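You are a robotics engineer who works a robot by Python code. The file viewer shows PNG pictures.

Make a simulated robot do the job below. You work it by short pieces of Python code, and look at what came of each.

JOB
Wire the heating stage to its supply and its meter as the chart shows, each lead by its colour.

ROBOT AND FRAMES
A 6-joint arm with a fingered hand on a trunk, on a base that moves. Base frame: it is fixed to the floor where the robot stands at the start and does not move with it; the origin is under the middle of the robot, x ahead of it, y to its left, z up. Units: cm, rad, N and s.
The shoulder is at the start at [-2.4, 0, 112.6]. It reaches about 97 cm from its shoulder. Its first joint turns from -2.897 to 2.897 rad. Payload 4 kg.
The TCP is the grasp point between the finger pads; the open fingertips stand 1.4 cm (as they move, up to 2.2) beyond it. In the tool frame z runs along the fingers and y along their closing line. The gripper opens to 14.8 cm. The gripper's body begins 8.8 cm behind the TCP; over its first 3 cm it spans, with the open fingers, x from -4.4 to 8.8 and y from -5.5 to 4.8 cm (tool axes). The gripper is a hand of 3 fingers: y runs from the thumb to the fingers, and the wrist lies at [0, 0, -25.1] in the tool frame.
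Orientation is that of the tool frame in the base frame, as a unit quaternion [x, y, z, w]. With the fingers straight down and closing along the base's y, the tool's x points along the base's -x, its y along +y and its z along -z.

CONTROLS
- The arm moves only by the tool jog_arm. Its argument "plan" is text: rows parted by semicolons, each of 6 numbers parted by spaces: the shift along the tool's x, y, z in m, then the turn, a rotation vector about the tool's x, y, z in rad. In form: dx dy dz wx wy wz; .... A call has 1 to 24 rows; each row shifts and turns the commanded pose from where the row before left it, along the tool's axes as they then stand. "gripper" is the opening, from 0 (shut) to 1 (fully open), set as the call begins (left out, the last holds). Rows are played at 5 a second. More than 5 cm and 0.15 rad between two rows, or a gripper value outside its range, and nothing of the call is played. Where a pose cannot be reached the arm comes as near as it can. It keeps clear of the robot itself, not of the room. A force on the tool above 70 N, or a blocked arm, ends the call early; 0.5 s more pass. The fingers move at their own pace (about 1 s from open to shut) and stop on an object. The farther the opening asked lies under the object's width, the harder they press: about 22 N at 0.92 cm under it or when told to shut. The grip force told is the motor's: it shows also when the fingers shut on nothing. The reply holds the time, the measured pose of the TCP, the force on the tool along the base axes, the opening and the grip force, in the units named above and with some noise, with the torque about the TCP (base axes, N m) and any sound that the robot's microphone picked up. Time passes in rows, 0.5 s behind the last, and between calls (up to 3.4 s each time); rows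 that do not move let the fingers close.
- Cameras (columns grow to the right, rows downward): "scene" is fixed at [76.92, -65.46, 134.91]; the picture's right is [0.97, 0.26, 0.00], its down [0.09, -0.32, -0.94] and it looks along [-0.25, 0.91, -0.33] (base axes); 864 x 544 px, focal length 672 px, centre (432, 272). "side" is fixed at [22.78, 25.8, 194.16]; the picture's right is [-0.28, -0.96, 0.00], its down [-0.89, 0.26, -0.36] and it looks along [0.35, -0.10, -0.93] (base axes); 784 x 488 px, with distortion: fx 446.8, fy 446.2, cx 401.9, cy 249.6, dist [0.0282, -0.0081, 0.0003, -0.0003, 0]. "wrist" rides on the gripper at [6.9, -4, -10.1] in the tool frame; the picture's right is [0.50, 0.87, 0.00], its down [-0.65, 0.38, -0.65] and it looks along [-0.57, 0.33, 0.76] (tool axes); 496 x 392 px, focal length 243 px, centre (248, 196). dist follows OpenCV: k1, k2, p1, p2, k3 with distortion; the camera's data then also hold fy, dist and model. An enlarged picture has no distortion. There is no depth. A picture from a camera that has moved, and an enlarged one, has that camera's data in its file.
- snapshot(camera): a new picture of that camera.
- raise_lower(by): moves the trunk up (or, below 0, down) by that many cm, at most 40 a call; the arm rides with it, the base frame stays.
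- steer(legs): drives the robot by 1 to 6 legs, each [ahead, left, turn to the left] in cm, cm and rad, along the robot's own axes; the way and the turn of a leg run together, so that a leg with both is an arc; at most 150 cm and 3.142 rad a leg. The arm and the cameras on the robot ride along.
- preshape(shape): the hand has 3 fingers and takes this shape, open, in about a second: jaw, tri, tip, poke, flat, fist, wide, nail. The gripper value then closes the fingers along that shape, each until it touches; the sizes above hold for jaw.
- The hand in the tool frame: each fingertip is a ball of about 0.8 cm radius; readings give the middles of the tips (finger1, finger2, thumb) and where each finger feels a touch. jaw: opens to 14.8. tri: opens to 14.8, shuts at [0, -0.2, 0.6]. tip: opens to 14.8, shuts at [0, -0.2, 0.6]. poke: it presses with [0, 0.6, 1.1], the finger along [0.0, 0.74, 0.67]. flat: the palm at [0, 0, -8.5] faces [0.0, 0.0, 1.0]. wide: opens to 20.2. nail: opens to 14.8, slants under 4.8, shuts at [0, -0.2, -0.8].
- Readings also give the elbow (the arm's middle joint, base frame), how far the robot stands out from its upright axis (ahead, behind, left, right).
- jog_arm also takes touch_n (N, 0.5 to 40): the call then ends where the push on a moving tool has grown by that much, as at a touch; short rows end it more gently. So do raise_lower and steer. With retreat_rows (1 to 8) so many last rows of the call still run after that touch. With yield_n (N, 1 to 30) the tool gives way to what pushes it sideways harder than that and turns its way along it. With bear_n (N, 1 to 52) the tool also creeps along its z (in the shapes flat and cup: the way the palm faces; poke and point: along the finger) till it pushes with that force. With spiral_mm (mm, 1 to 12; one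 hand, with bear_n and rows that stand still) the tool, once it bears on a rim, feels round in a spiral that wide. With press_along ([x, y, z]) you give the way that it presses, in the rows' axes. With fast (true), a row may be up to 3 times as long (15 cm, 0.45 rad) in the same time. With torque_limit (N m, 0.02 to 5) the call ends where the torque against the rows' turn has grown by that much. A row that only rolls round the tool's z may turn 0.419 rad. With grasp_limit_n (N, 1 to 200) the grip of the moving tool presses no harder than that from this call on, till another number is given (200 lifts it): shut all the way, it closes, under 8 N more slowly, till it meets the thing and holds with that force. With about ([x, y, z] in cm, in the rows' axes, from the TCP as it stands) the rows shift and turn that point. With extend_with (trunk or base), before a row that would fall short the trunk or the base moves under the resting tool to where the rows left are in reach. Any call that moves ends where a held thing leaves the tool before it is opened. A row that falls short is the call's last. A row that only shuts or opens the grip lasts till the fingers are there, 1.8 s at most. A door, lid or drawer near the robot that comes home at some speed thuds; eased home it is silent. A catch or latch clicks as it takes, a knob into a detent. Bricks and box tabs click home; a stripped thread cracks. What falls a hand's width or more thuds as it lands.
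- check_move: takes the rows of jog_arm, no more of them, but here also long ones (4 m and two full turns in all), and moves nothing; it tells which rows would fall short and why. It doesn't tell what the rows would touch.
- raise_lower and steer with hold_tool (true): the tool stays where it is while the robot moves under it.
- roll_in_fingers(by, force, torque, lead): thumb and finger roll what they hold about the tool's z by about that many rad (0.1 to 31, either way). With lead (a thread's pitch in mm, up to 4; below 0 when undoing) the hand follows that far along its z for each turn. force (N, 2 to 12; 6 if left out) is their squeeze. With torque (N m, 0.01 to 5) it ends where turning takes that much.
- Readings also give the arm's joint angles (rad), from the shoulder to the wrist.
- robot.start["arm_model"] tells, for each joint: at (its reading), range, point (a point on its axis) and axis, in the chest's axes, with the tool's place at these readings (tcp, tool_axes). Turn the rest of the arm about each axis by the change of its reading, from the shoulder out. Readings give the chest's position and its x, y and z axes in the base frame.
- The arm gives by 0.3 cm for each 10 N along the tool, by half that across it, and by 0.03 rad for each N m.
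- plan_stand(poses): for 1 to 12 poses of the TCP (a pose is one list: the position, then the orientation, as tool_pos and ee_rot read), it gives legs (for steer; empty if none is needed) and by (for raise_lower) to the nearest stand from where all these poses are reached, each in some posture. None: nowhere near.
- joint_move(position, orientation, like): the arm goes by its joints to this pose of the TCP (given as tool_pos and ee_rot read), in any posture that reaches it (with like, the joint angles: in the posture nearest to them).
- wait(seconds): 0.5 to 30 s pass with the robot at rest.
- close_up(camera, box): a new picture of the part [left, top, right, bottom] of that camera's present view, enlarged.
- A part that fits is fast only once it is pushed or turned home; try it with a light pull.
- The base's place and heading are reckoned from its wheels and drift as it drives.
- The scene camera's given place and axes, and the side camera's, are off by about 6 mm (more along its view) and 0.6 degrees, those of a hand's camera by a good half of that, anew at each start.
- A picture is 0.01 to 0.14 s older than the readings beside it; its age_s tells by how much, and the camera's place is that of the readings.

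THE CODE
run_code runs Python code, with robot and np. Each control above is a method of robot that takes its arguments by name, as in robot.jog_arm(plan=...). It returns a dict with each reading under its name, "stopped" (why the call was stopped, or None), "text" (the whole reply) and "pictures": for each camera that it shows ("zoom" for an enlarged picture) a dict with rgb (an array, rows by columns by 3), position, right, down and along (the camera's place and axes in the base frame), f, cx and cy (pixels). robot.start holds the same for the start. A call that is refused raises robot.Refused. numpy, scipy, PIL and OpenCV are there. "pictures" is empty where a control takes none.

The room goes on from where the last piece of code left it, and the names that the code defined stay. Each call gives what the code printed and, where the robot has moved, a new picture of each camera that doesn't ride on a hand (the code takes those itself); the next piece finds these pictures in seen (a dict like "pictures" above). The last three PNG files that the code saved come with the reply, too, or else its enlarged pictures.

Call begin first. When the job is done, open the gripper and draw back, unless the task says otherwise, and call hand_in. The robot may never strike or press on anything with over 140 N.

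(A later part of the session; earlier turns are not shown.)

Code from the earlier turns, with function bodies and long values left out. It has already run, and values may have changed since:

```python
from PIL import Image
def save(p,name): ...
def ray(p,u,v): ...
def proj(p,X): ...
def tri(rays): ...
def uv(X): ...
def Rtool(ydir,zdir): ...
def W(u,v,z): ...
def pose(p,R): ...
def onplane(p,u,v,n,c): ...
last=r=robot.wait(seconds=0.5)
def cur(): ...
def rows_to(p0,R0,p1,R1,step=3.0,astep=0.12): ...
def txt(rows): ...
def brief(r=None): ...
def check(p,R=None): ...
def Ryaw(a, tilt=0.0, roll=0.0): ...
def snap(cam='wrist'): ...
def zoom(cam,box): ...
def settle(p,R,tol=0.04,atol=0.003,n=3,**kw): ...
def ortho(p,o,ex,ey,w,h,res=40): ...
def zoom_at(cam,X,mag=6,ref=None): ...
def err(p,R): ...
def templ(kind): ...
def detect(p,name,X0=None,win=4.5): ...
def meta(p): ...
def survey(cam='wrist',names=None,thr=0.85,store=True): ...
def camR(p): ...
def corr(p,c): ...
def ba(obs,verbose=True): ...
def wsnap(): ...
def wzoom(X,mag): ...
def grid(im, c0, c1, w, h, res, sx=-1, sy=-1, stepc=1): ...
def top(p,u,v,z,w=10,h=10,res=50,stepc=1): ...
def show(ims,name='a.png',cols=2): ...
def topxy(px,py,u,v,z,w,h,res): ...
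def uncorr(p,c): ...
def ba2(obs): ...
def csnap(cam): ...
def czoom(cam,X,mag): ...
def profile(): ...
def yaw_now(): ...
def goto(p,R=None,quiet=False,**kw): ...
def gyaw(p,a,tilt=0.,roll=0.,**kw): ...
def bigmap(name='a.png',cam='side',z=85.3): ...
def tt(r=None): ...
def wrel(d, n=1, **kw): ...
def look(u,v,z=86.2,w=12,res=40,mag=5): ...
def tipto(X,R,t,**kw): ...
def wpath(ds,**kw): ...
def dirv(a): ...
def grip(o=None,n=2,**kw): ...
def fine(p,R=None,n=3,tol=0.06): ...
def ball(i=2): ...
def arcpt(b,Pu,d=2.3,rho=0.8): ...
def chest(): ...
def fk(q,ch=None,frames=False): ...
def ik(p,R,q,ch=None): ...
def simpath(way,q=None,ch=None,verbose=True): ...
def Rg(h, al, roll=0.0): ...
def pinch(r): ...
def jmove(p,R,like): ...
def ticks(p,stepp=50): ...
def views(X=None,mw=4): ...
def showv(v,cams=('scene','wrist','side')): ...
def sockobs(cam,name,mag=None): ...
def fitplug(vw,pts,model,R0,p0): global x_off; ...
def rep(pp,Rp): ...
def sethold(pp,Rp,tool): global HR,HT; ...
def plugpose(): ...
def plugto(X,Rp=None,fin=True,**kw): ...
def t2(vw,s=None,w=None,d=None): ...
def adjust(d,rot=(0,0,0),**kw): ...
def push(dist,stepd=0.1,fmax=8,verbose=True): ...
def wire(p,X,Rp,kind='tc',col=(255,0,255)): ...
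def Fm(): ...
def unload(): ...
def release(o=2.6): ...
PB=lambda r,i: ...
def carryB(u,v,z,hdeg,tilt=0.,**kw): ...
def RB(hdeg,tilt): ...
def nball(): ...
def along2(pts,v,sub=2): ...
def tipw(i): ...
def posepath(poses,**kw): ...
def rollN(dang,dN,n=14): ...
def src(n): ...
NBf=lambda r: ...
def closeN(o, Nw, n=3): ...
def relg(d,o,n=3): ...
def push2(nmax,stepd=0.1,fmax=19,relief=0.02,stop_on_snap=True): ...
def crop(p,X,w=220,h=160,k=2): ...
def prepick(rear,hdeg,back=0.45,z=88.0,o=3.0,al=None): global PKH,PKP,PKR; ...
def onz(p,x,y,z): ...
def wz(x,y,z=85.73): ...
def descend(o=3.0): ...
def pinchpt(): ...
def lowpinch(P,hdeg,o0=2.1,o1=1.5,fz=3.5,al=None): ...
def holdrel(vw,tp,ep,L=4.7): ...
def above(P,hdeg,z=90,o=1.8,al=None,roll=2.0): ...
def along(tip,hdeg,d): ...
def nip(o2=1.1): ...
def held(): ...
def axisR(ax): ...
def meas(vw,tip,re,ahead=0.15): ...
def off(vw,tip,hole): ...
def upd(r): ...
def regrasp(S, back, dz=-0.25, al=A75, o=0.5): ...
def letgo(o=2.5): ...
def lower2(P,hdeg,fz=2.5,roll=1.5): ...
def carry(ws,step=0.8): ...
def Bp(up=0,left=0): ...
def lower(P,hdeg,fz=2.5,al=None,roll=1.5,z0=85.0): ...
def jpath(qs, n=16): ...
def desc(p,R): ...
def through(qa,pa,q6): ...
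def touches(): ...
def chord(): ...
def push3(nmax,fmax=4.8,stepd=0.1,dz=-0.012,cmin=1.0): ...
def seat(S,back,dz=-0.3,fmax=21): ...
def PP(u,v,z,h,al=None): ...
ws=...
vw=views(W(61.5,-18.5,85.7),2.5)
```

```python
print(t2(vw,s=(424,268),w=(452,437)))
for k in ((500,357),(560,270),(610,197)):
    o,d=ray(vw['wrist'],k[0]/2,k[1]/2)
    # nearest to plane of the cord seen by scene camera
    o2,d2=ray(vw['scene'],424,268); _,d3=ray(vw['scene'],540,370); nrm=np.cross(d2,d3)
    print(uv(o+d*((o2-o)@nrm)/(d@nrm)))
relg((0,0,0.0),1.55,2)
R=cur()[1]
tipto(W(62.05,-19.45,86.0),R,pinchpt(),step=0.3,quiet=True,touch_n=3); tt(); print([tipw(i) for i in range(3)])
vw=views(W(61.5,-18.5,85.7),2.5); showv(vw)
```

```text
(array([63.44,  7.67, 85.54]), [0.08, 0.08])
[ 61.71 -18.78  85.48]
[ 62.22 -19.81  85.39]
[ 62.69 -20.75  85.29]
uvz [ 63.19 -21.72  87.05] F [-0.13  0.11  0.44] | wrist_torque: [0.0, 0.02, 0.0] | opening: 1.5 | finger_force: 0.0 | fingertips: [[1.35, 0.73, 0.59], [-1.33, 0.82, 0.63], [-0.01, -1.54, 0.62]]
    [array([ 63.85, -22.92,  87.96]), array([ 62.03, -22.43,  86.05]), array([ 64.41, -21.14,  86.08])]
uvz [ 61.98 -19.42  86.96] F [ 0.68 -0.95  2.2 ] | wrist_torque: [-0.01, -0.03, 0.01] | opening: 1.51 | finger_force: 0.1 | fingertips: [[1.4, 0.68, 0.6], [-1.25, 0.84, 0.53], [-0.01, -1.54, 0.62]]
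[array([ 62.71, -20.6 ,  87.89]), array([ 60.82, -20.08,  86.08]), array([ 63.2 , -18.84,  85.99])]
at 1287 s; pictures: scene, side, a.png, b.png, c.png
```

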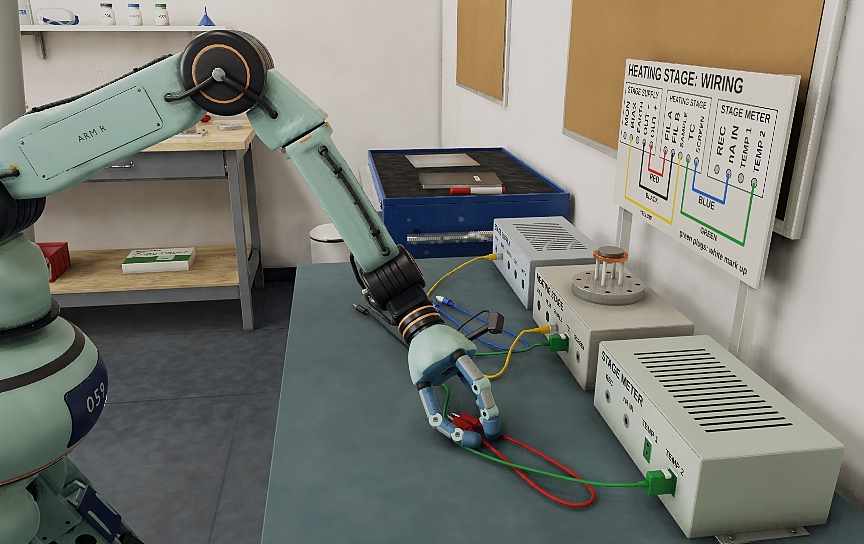

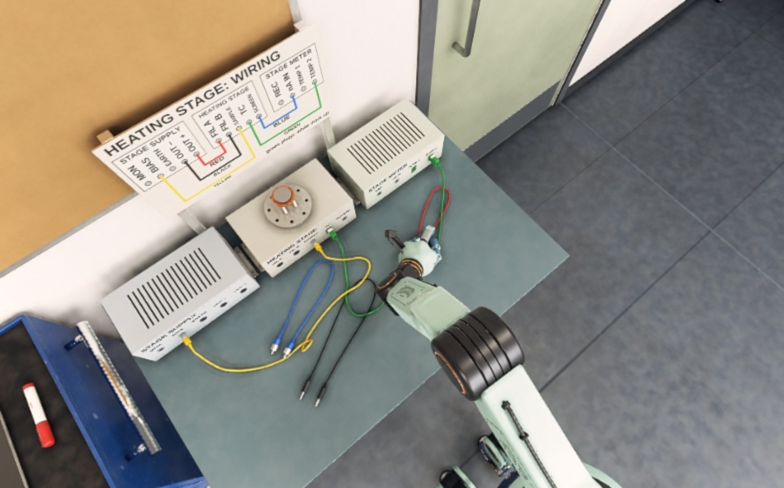

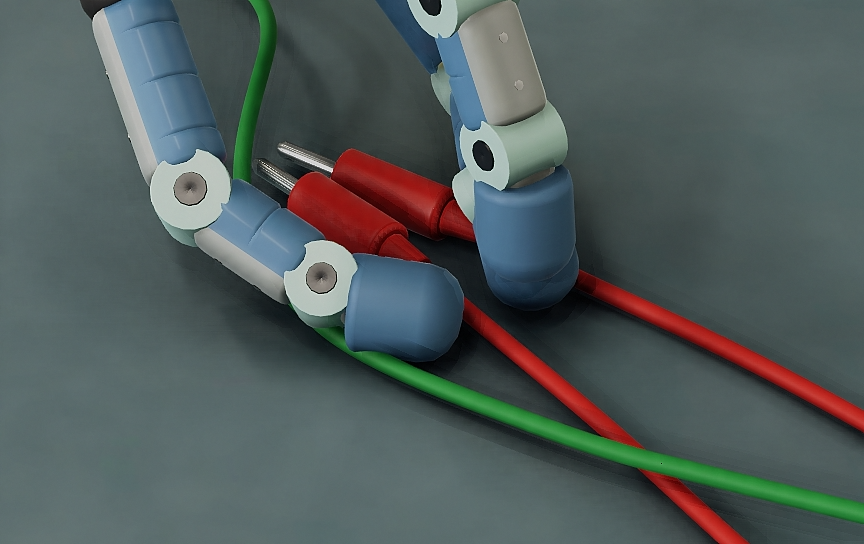

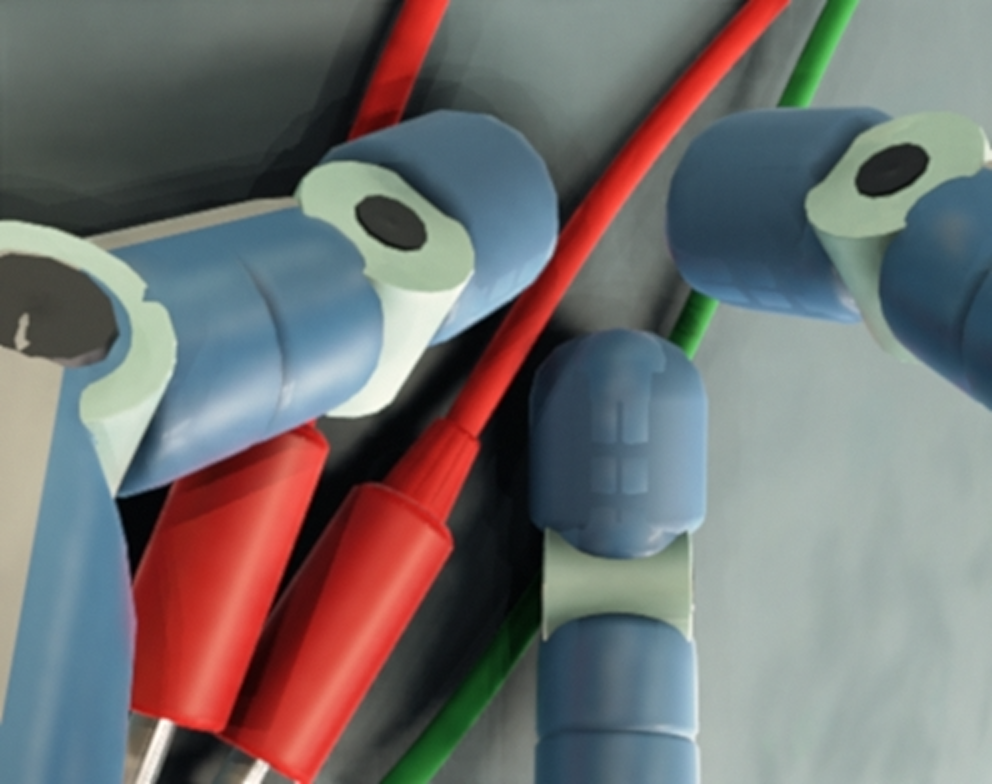

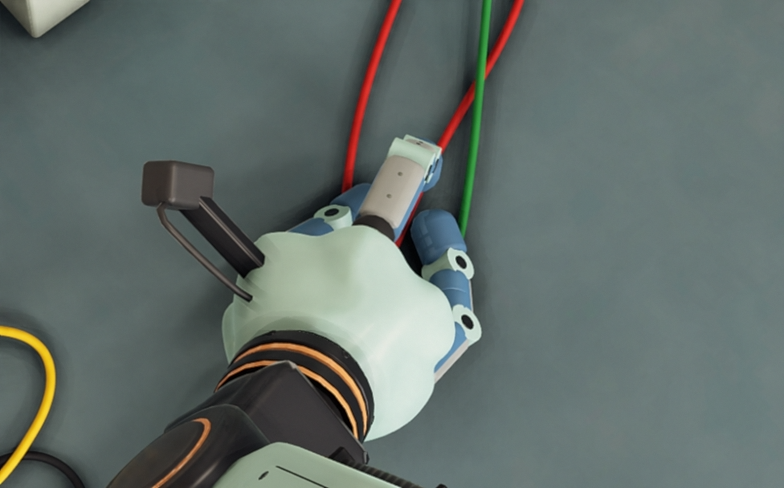

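```python
wrel((0,0,1.8),4); tt()
A35=np.radians(35)
R=Rg(np.radians(-60),A35,np.radians(1.5))
q,ok=simpath([(W(61.2,-17.9,88)-R@pinchpt(),R),(W(61.2,-17.9,85.8)-R@pinchpt(),R)])
if ok:
    tipto(W(61.2,-17.9,87.8),R,pinchpt(),step=0.5,astep=0.06,quiet=True,touch_n=3); tt(); print([tipw(i) for i in range(3)])
vw=views(W(61.2,-17.8,85.7),2.5); showv(vw)
```

```text
uvz [ 61.98 -19.43  88.84] F [-0.3   0.56  0.1 ] | wrist_torque: [-0.01, -0.02, 0.03] | opening: 1.5 | finger_force: 0.0 | fingertips: [[1.4, 0.68, 0.6], [-1.41, 0.84, 0.62], [-0.01, -1.54, 0.62]]
[ 61.37 -18.14  88.96] q [ 0.15  0.77  1.57  2.06 -0.49 -0.26] maxstep 0.23 min|q6| 0.49 
[ 61.37 -18.14  86.76] q [ 0.15  0.81  1.56  2.01 -0.48 -0.2 ] maxstep 0.03 min|q6| 0.48 
uvz [ 61.47 -18.03  88.82] F [-0.22 -0.01  1.3 ] | wrist_torque: [0.0, -0.01, 0.03] | opening: 1.5 | finger_force: 0.1 | fingertips: [[1.4, 0.68, 0.6], [-1.41, 0.84, 0.62], [-0.01, -1.54, 0.62]]
[array([ 62.36, -19.38,  89.23]), array([ 60.1 , -18.47,  87.81]), array([ 62.5 , -17.12,  87.9 ])]
at 1290 s; pictures: scene, side, a.png, b.png, c.png
```

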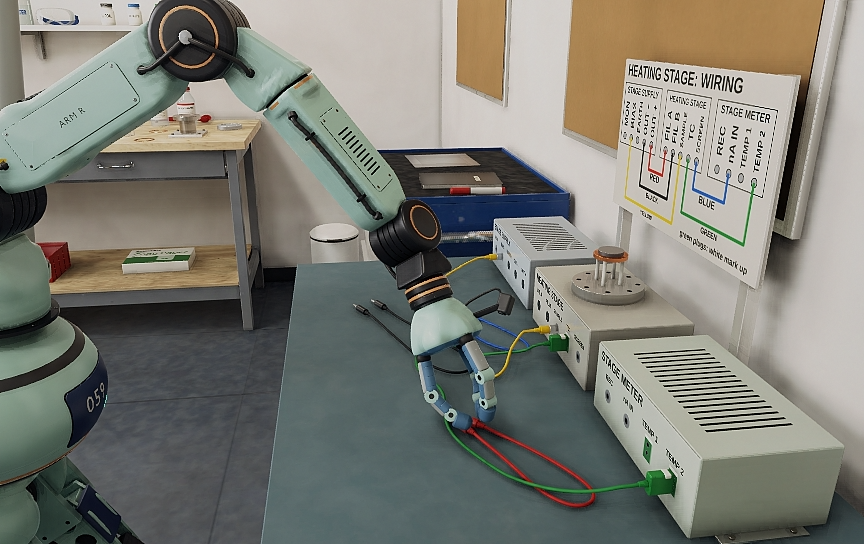

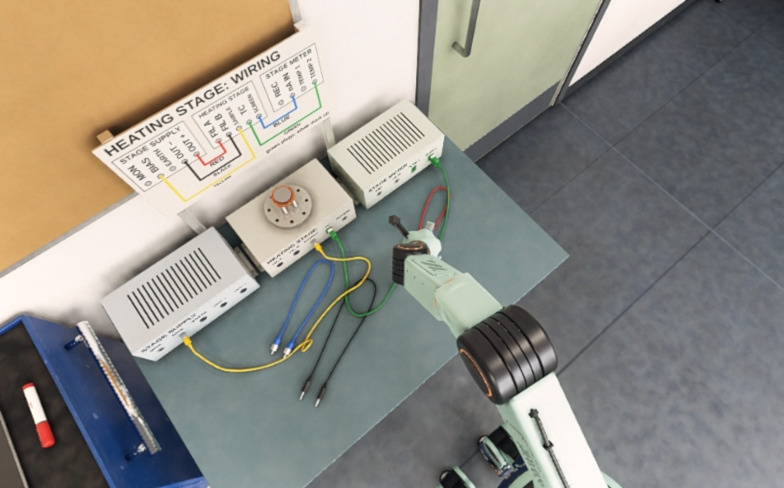

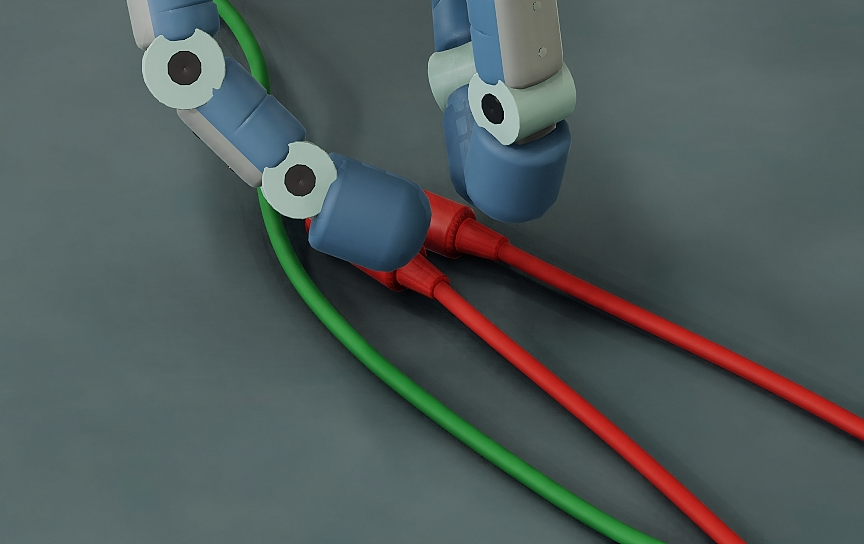

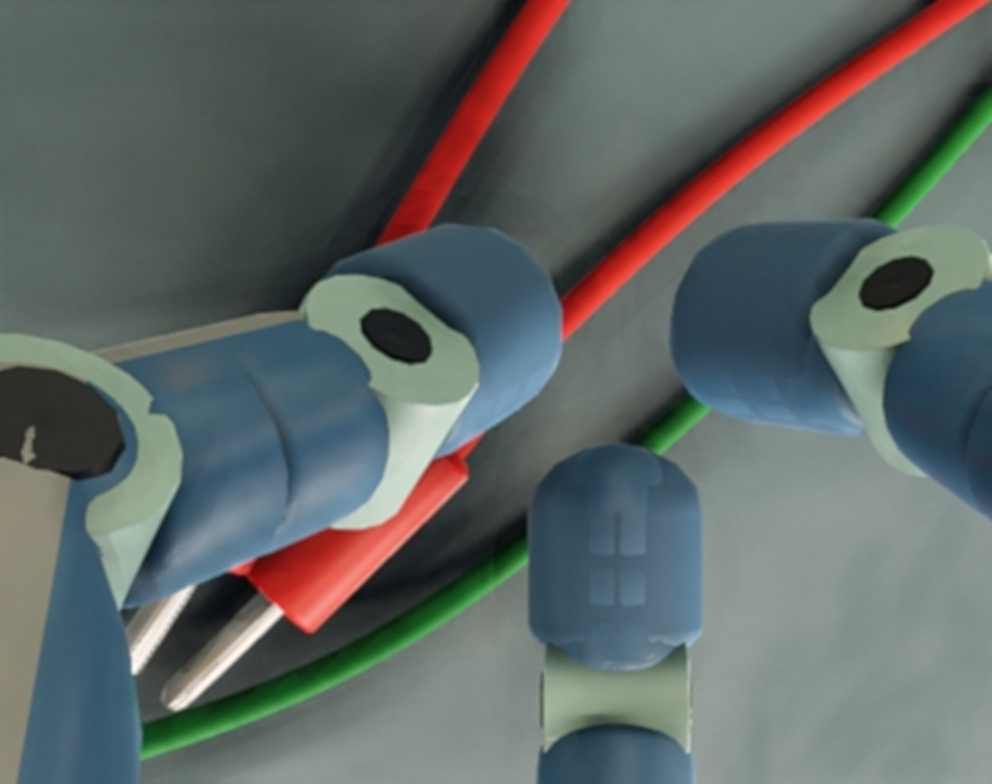

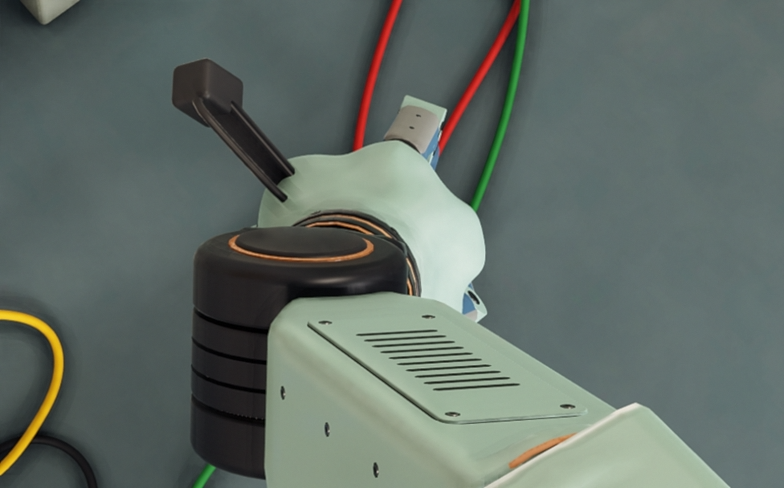

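```python
print('L relief end',onz(vw['scene'],440,290,85.55),'R',onz(vw['scene'],503,251,85.55),'L tip',wz(170,703,85.72),'L rear corner',wz(466,472,85.68))
grip(1.15,3); print([tipw(i) for i in range(3)])
lower((61.35,-18.25),-60,fz=1.5,al=A35)
vw=views(W(61.2,-17.8,85.7),2.5); showv(vw)
```

```text
L relief end [ 61.3  -18.23  85.55] R [ 62.97 -16.95  85.55] L tip [ 58.49 -13.22  85.72] L rear corner [ 60.28 -17.28  85.68]
[array([ 62.16, -19.35,  89.11]), array([ 60.29, -18.51,  87.87]), array([ 62.33, -17.27,  87.87])]
at [array([ 62.11, -19.52,  87.48]), array([ 60.24, -18.69,  86.26]), array([ 62.27, -17.43,  86.25])]
uvz [ 61.51 -18.48  86.92] F [0.26 0.48 2.27] | wrist_torque: [0.02, -0.01, -0.01] | opening: 1.12 | finger_force: 0.0 | fingertips: [[1.2, 0.71, 0.61], [-1.19, 0.75, 0.63], [0.06, -1.33, 0.62]] | touch: [-, -, [-0.57, -1.6, 1.37]]
down [array([ 62.25, -19.78,  87.22]), array([ 60.37, -18.94,  86.  ]), array([ 62.48, -17.74,  86.09])]
at 1301 s; pictures: scene, side, a.png, b.png, c.png
```

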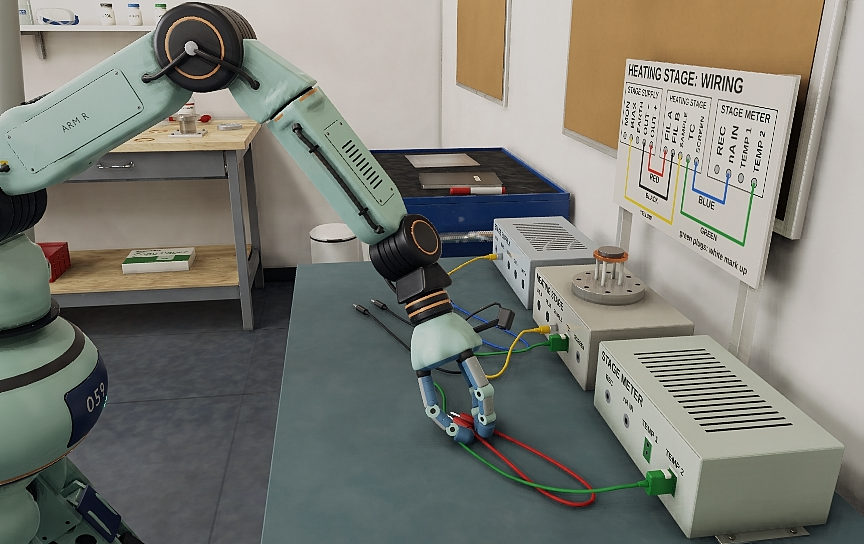

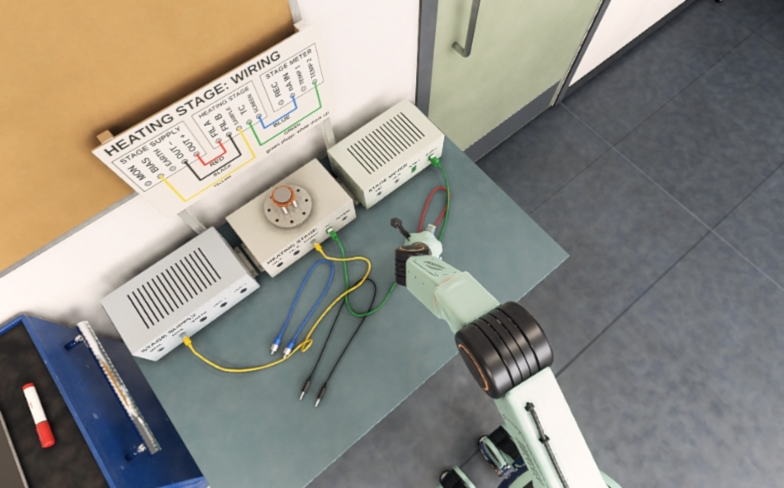

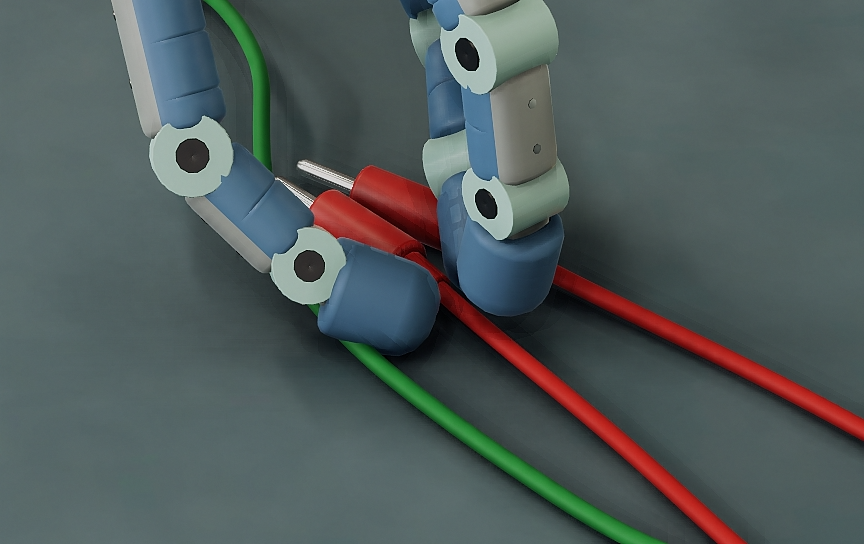

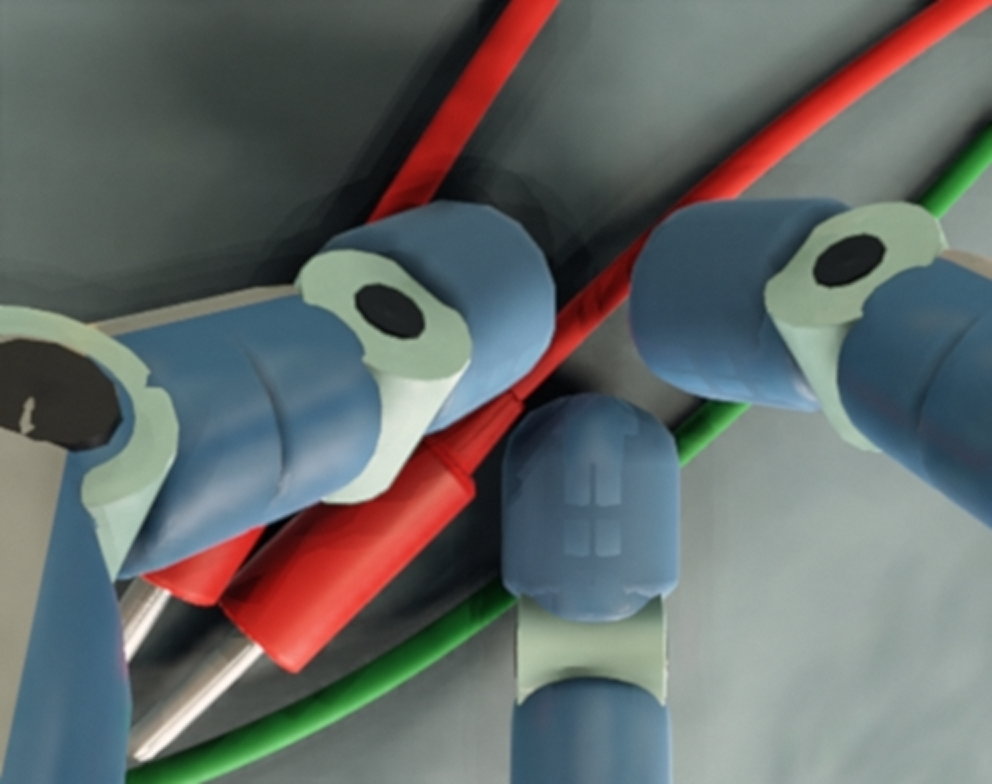

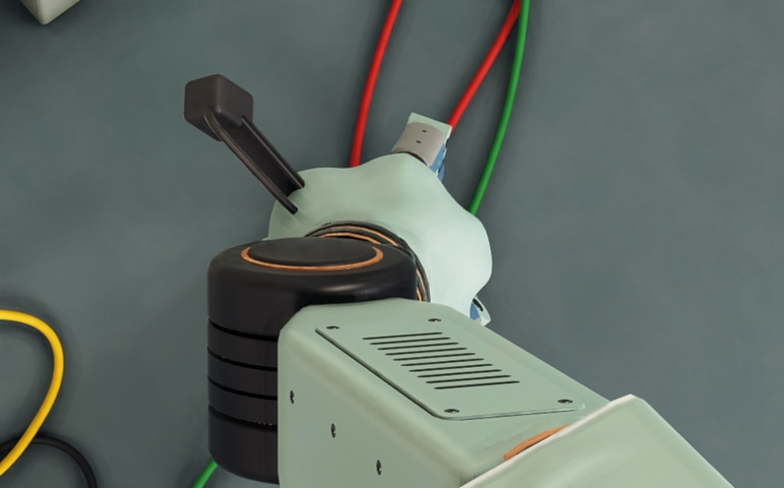

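```python
relg((0,0,-0.05),0.8,2)
relg((0,0,-0.03),0.5,2)
wrel((0,0,1.0),5); tt()
vw=views(W(61.2,-17.8,86.2),2.5); showv(vw)
```

```text
!!! stopped in row 3: the held thing left the tool; the commanded pose is now the measured one
uvz [ 61.43 -18.32  86.74] F [-0.75 -0.98  2.8 ] | wrist_torque: [0.04, -0.05, -0.01] | opening: 0.74 | finger_force: 0.0 | fingertips: [[1.07, 0.54, 0.6], [-1.01, 0.61, 0.61], [0.06, -1.14, 0.54]] | touch: [-, -, [-0.49, -1.17, 1.5]] | stopped in row 3: the held thing left the tool; the commanded pose is now the measured one
    [array([ 62.15, -19.43,  86.94]), array([ 60.49, -18.73,  85.89]), array([ 62.27, -17.7 ,  86.02])]
uvz [ 61.45 -18.46  86.64] F [ 0.83  0.41 -0.3 ] | wrist_torque: [0.0, -0.03, 0.02] | opening: 0.7 | finger_force: 4.0 | fingertips: [[0.55, 0.21, 0.45], [-0.68, 0.52, 0.47], [0.01, -0.92, 0.45]]
    [array([ 61.9 , -19.05,  86.61]), array([ 60.77, -18.85,  86.05]), array([ 62.1 , -17.95,  86.03])]
uvz [ 61.32 -18.51  87.61] F [-0.09  0.04  0.7 ] | wrist_torque: [-0.01, -0.02, 0.0] | opening: 0.53 | finger_force: 3.0 | fingertips: [[0.65, 0.33, 0.49], [-0.86, 0.53, 0.57], [0.07, -0.94, 0.54]]
at 1305 s; pictures: scene, side, a.png, b.png, c.png
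```

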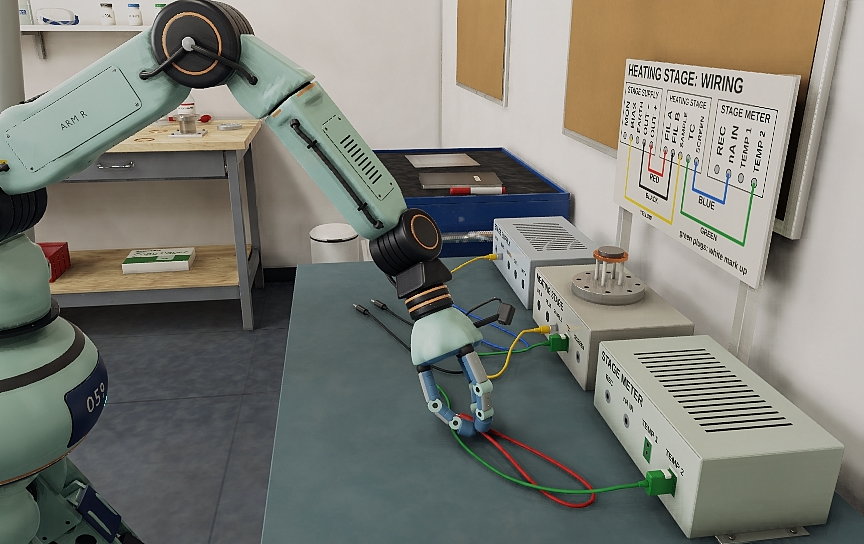

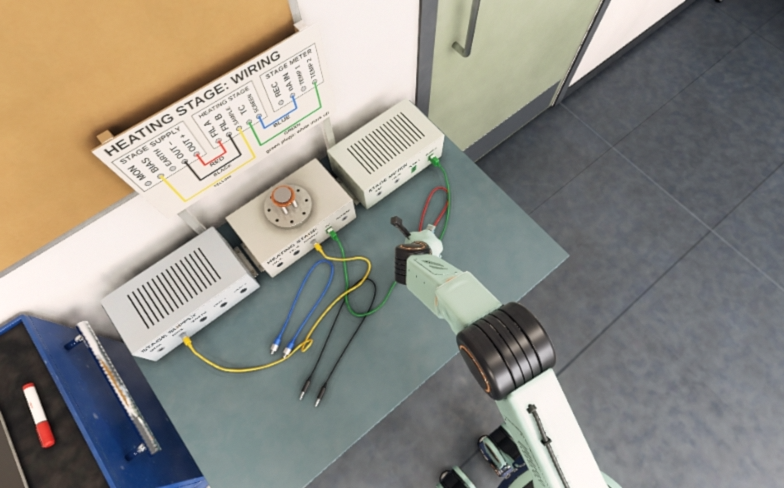

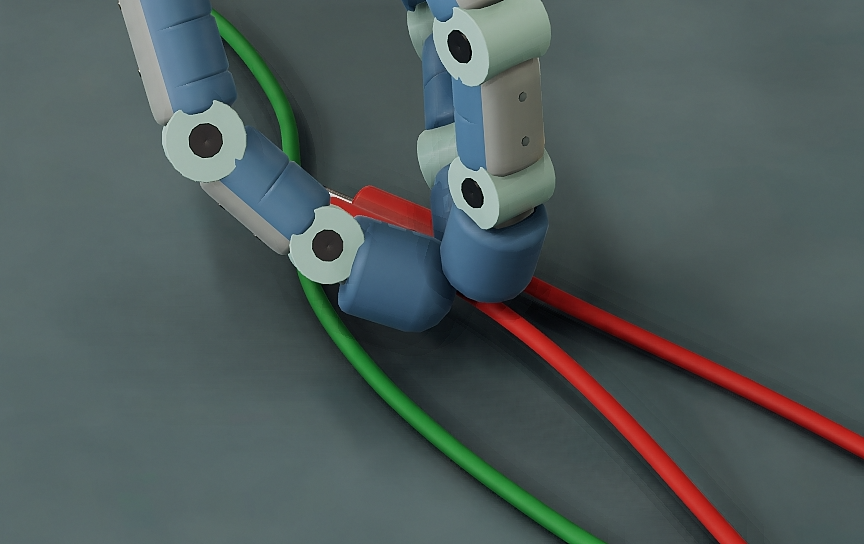

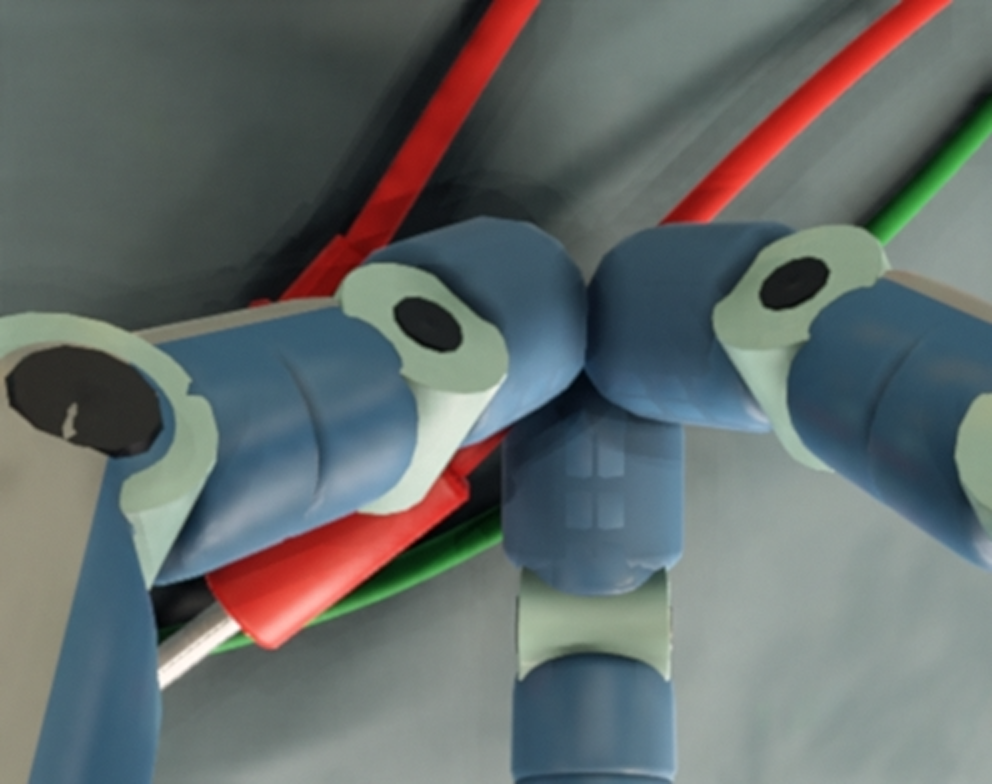

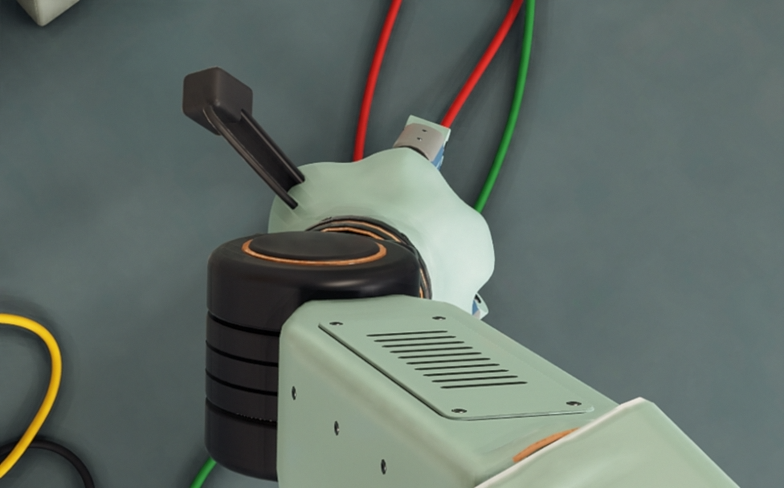

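```python
wrel((0,0,3.0),8); tt()
vw=views(W(61.2,-17.8,88.2),2.0); showv(vw)
```

```text
!!! stopped in row 4: the held thing left the tool; the commanded pose is now the measured one
uvz [ 61.48 -18.6   88.47] F [-0.05  0.13 -1.  ] | wrist_torque: [-0.04, 0.02, 0.0] | opening: 0.44 | finger_force: 0.1 | fingertips: [[0.81, 0.46, 0.65], [-0.86, 0.5, 0.66], [0.06, -1.07, 0.54]] | stopped in row 4: the held thing left the tool; the commanded pose is now the measured one
at 1306 s; pictures: scene, side, a.png, b.png, c.png
```

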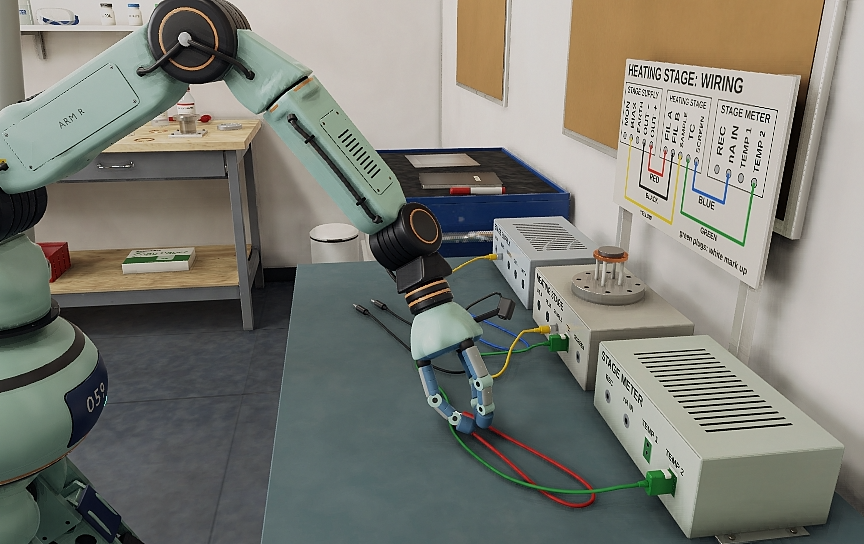

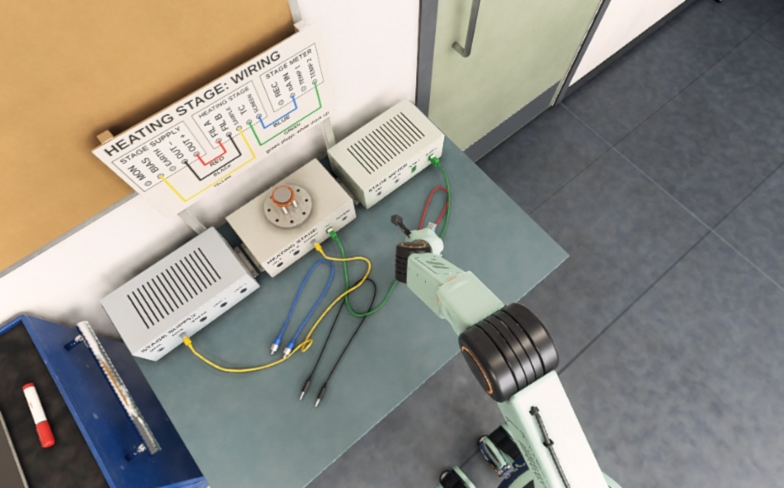

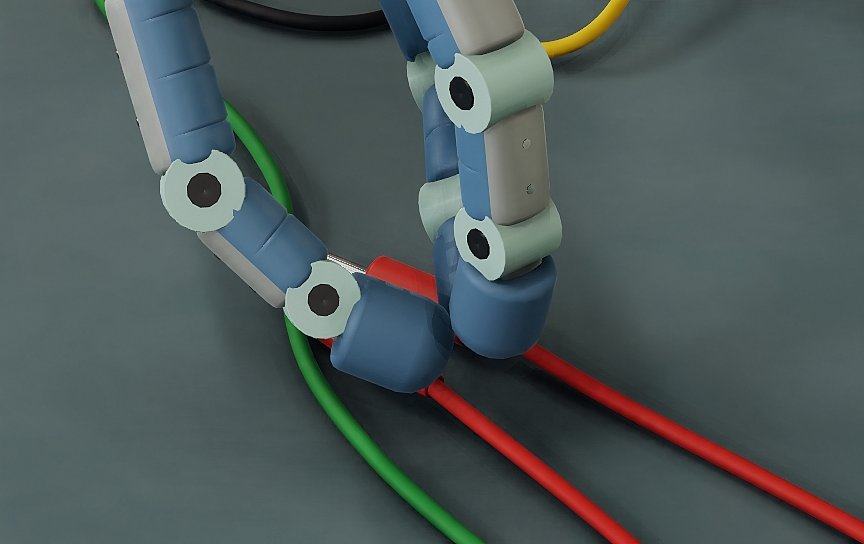

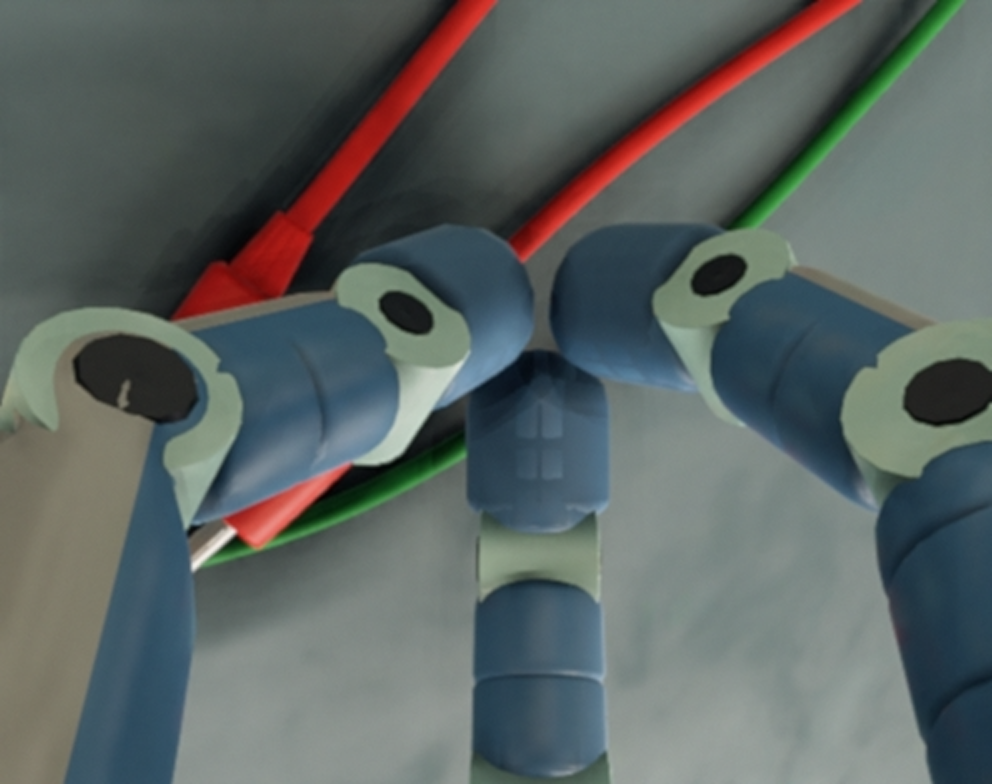

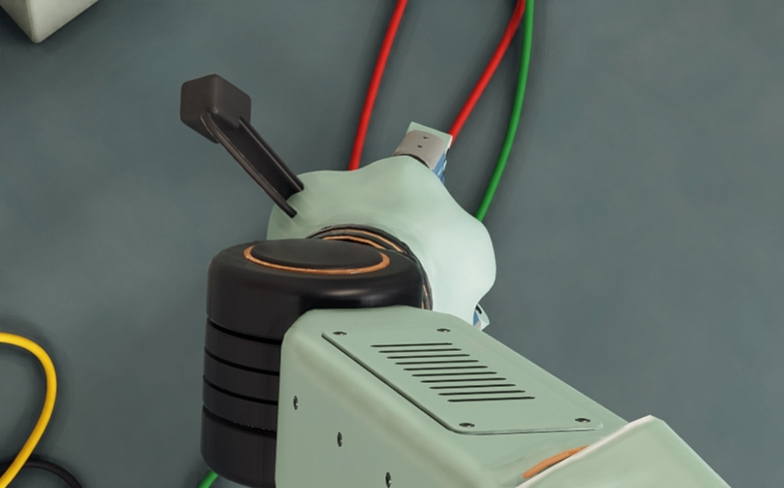

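```python
wrel((0,0,4),4)
goto(*PP(52,-4,98,-50,A35),step=2,astep=0.1,quiet=True); tt()
pz=czoom('side',W(62,-17,85.7),5)
Image.fromarray(top(pz,62,-17,85.7,18,16,50)).save('b.png')
Image.fromarray(crop(czoom('scene',W(61,-17,86),5),W(61,-17,86),300,200,1)).save('a.png')
```

```text
uvz [52.13 -4.21 99.12] F [-0.   -0.76  0.8 ] | wrist_torque: [0.01, -0.02, 0.01] | opening: 0.44 | finger_force: 0.0 | fingertips: [[0.81, 0.46, 0.65], [-0.86, 0.5, 0.66], [0.06, -1.07, 0.54]]
at 1310 s; pictures: scene, side, b.png, a.png
```

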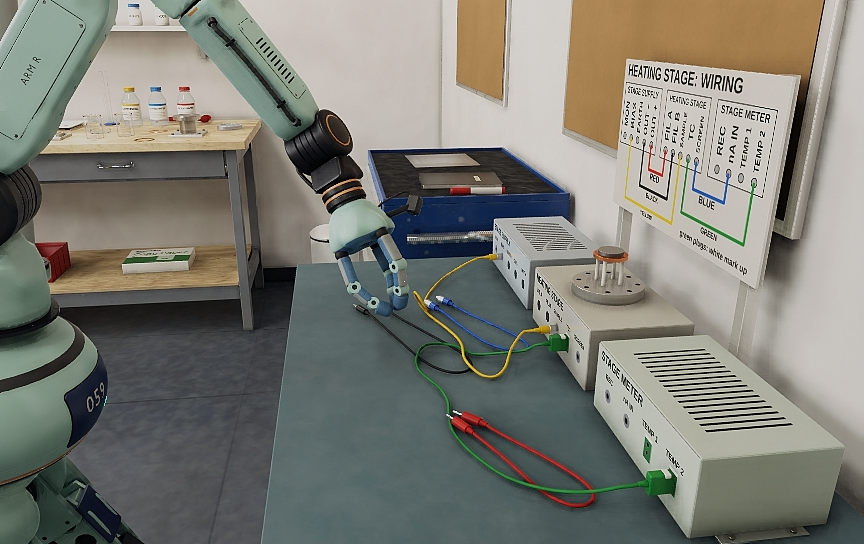

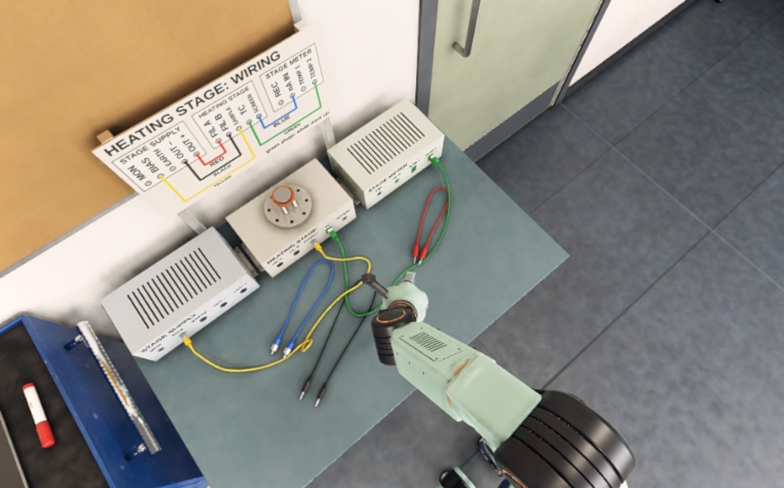

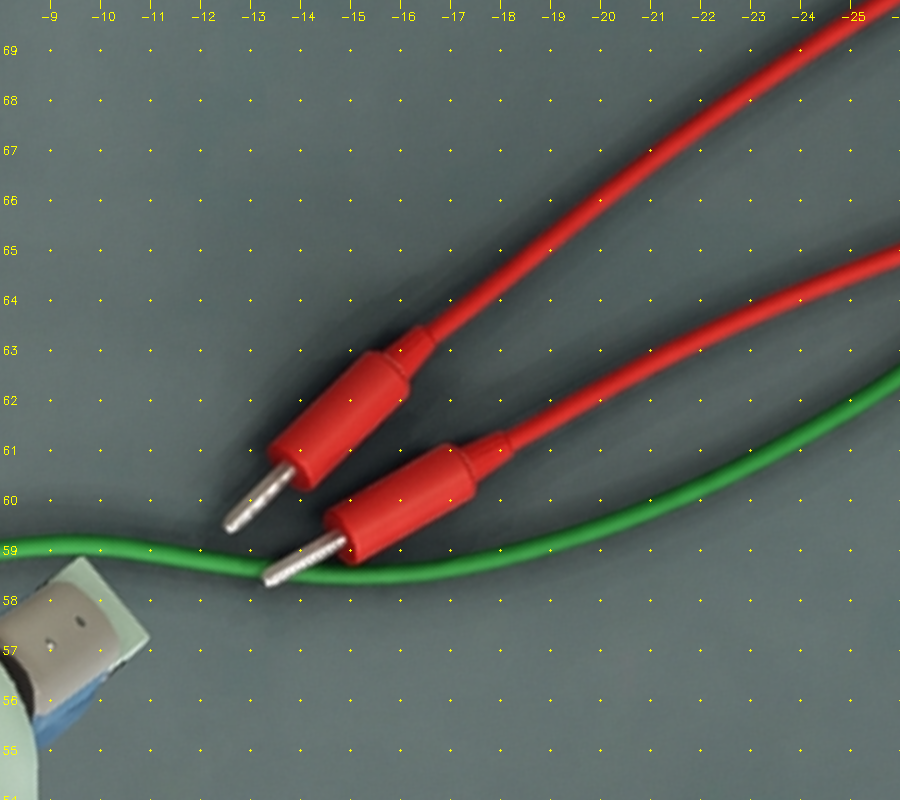

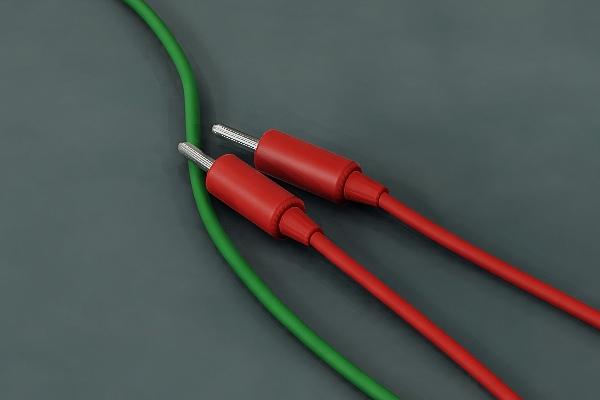

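```python
def pto(u,v,z,h,al,roll=1.5,**kw):
    R=Rg(np.radians(h),al,np.radians(roll)); kw.setdefault('quiet',True)
    r=tipto(W(u,v,z),R,pinchpt(),**kw); print('   pinch',(tipw(1)+tipw(2))/2,'F',uv(np.array(r['force'])),[l for l in r['text'].split('\n') if l.startswith('touch')]); return r
grip(3,2); grip(2.0,3)
pto(62.43,-15.0,91,-47,A35,step=2,astep=0.1)
pto(62.43,-15.0,87.6,-47,A35,step=0.5,touch_n=3)
fine(W(62.43,-15.0,87.6)-cur()[1]@pinchpt(),n=2,tol=0.08)
pto(62.43,-15.0,87.0,-47,A35,step=0.15,touch_n=3)
n=np.array([0.73,0.68])
c=np.array([62.43,-15.0])+1.2*n; pto(*c,86.35,-47,A35,step=0.12,touch_n=4)
if not last['stopped']:
    c=np.array([62.43,-15.0])+3.6*n; pto(*c,86.25,-47,A35,step=0.25,touch_n=4)
vw=views(W(62.5,-15,85.7),2.0); showv(vw)
```

```text
pinch [ 62.39 -15.28  90.56] F [-0.76  0.    0.7 ] []
   pinch [ 62.55 -14.81  87.65] F [-0.13 -0.05  0.  ] []
   pinch [ 62.46 -15.05  87.03] F [0.68 0.58 0.6 ] []
   pinch [ 63.22 -14.23  86.43] F [0.17 0.14 0.6 ] ['touch: [-, [-1.68, 0.34, 1.0], -]']
   pinch [ 65.11 -12.61  86.23] F [0.3 0.2 0.1] []
at 1323 s; pictures: scene, side, a.png, b.png, c.png
```

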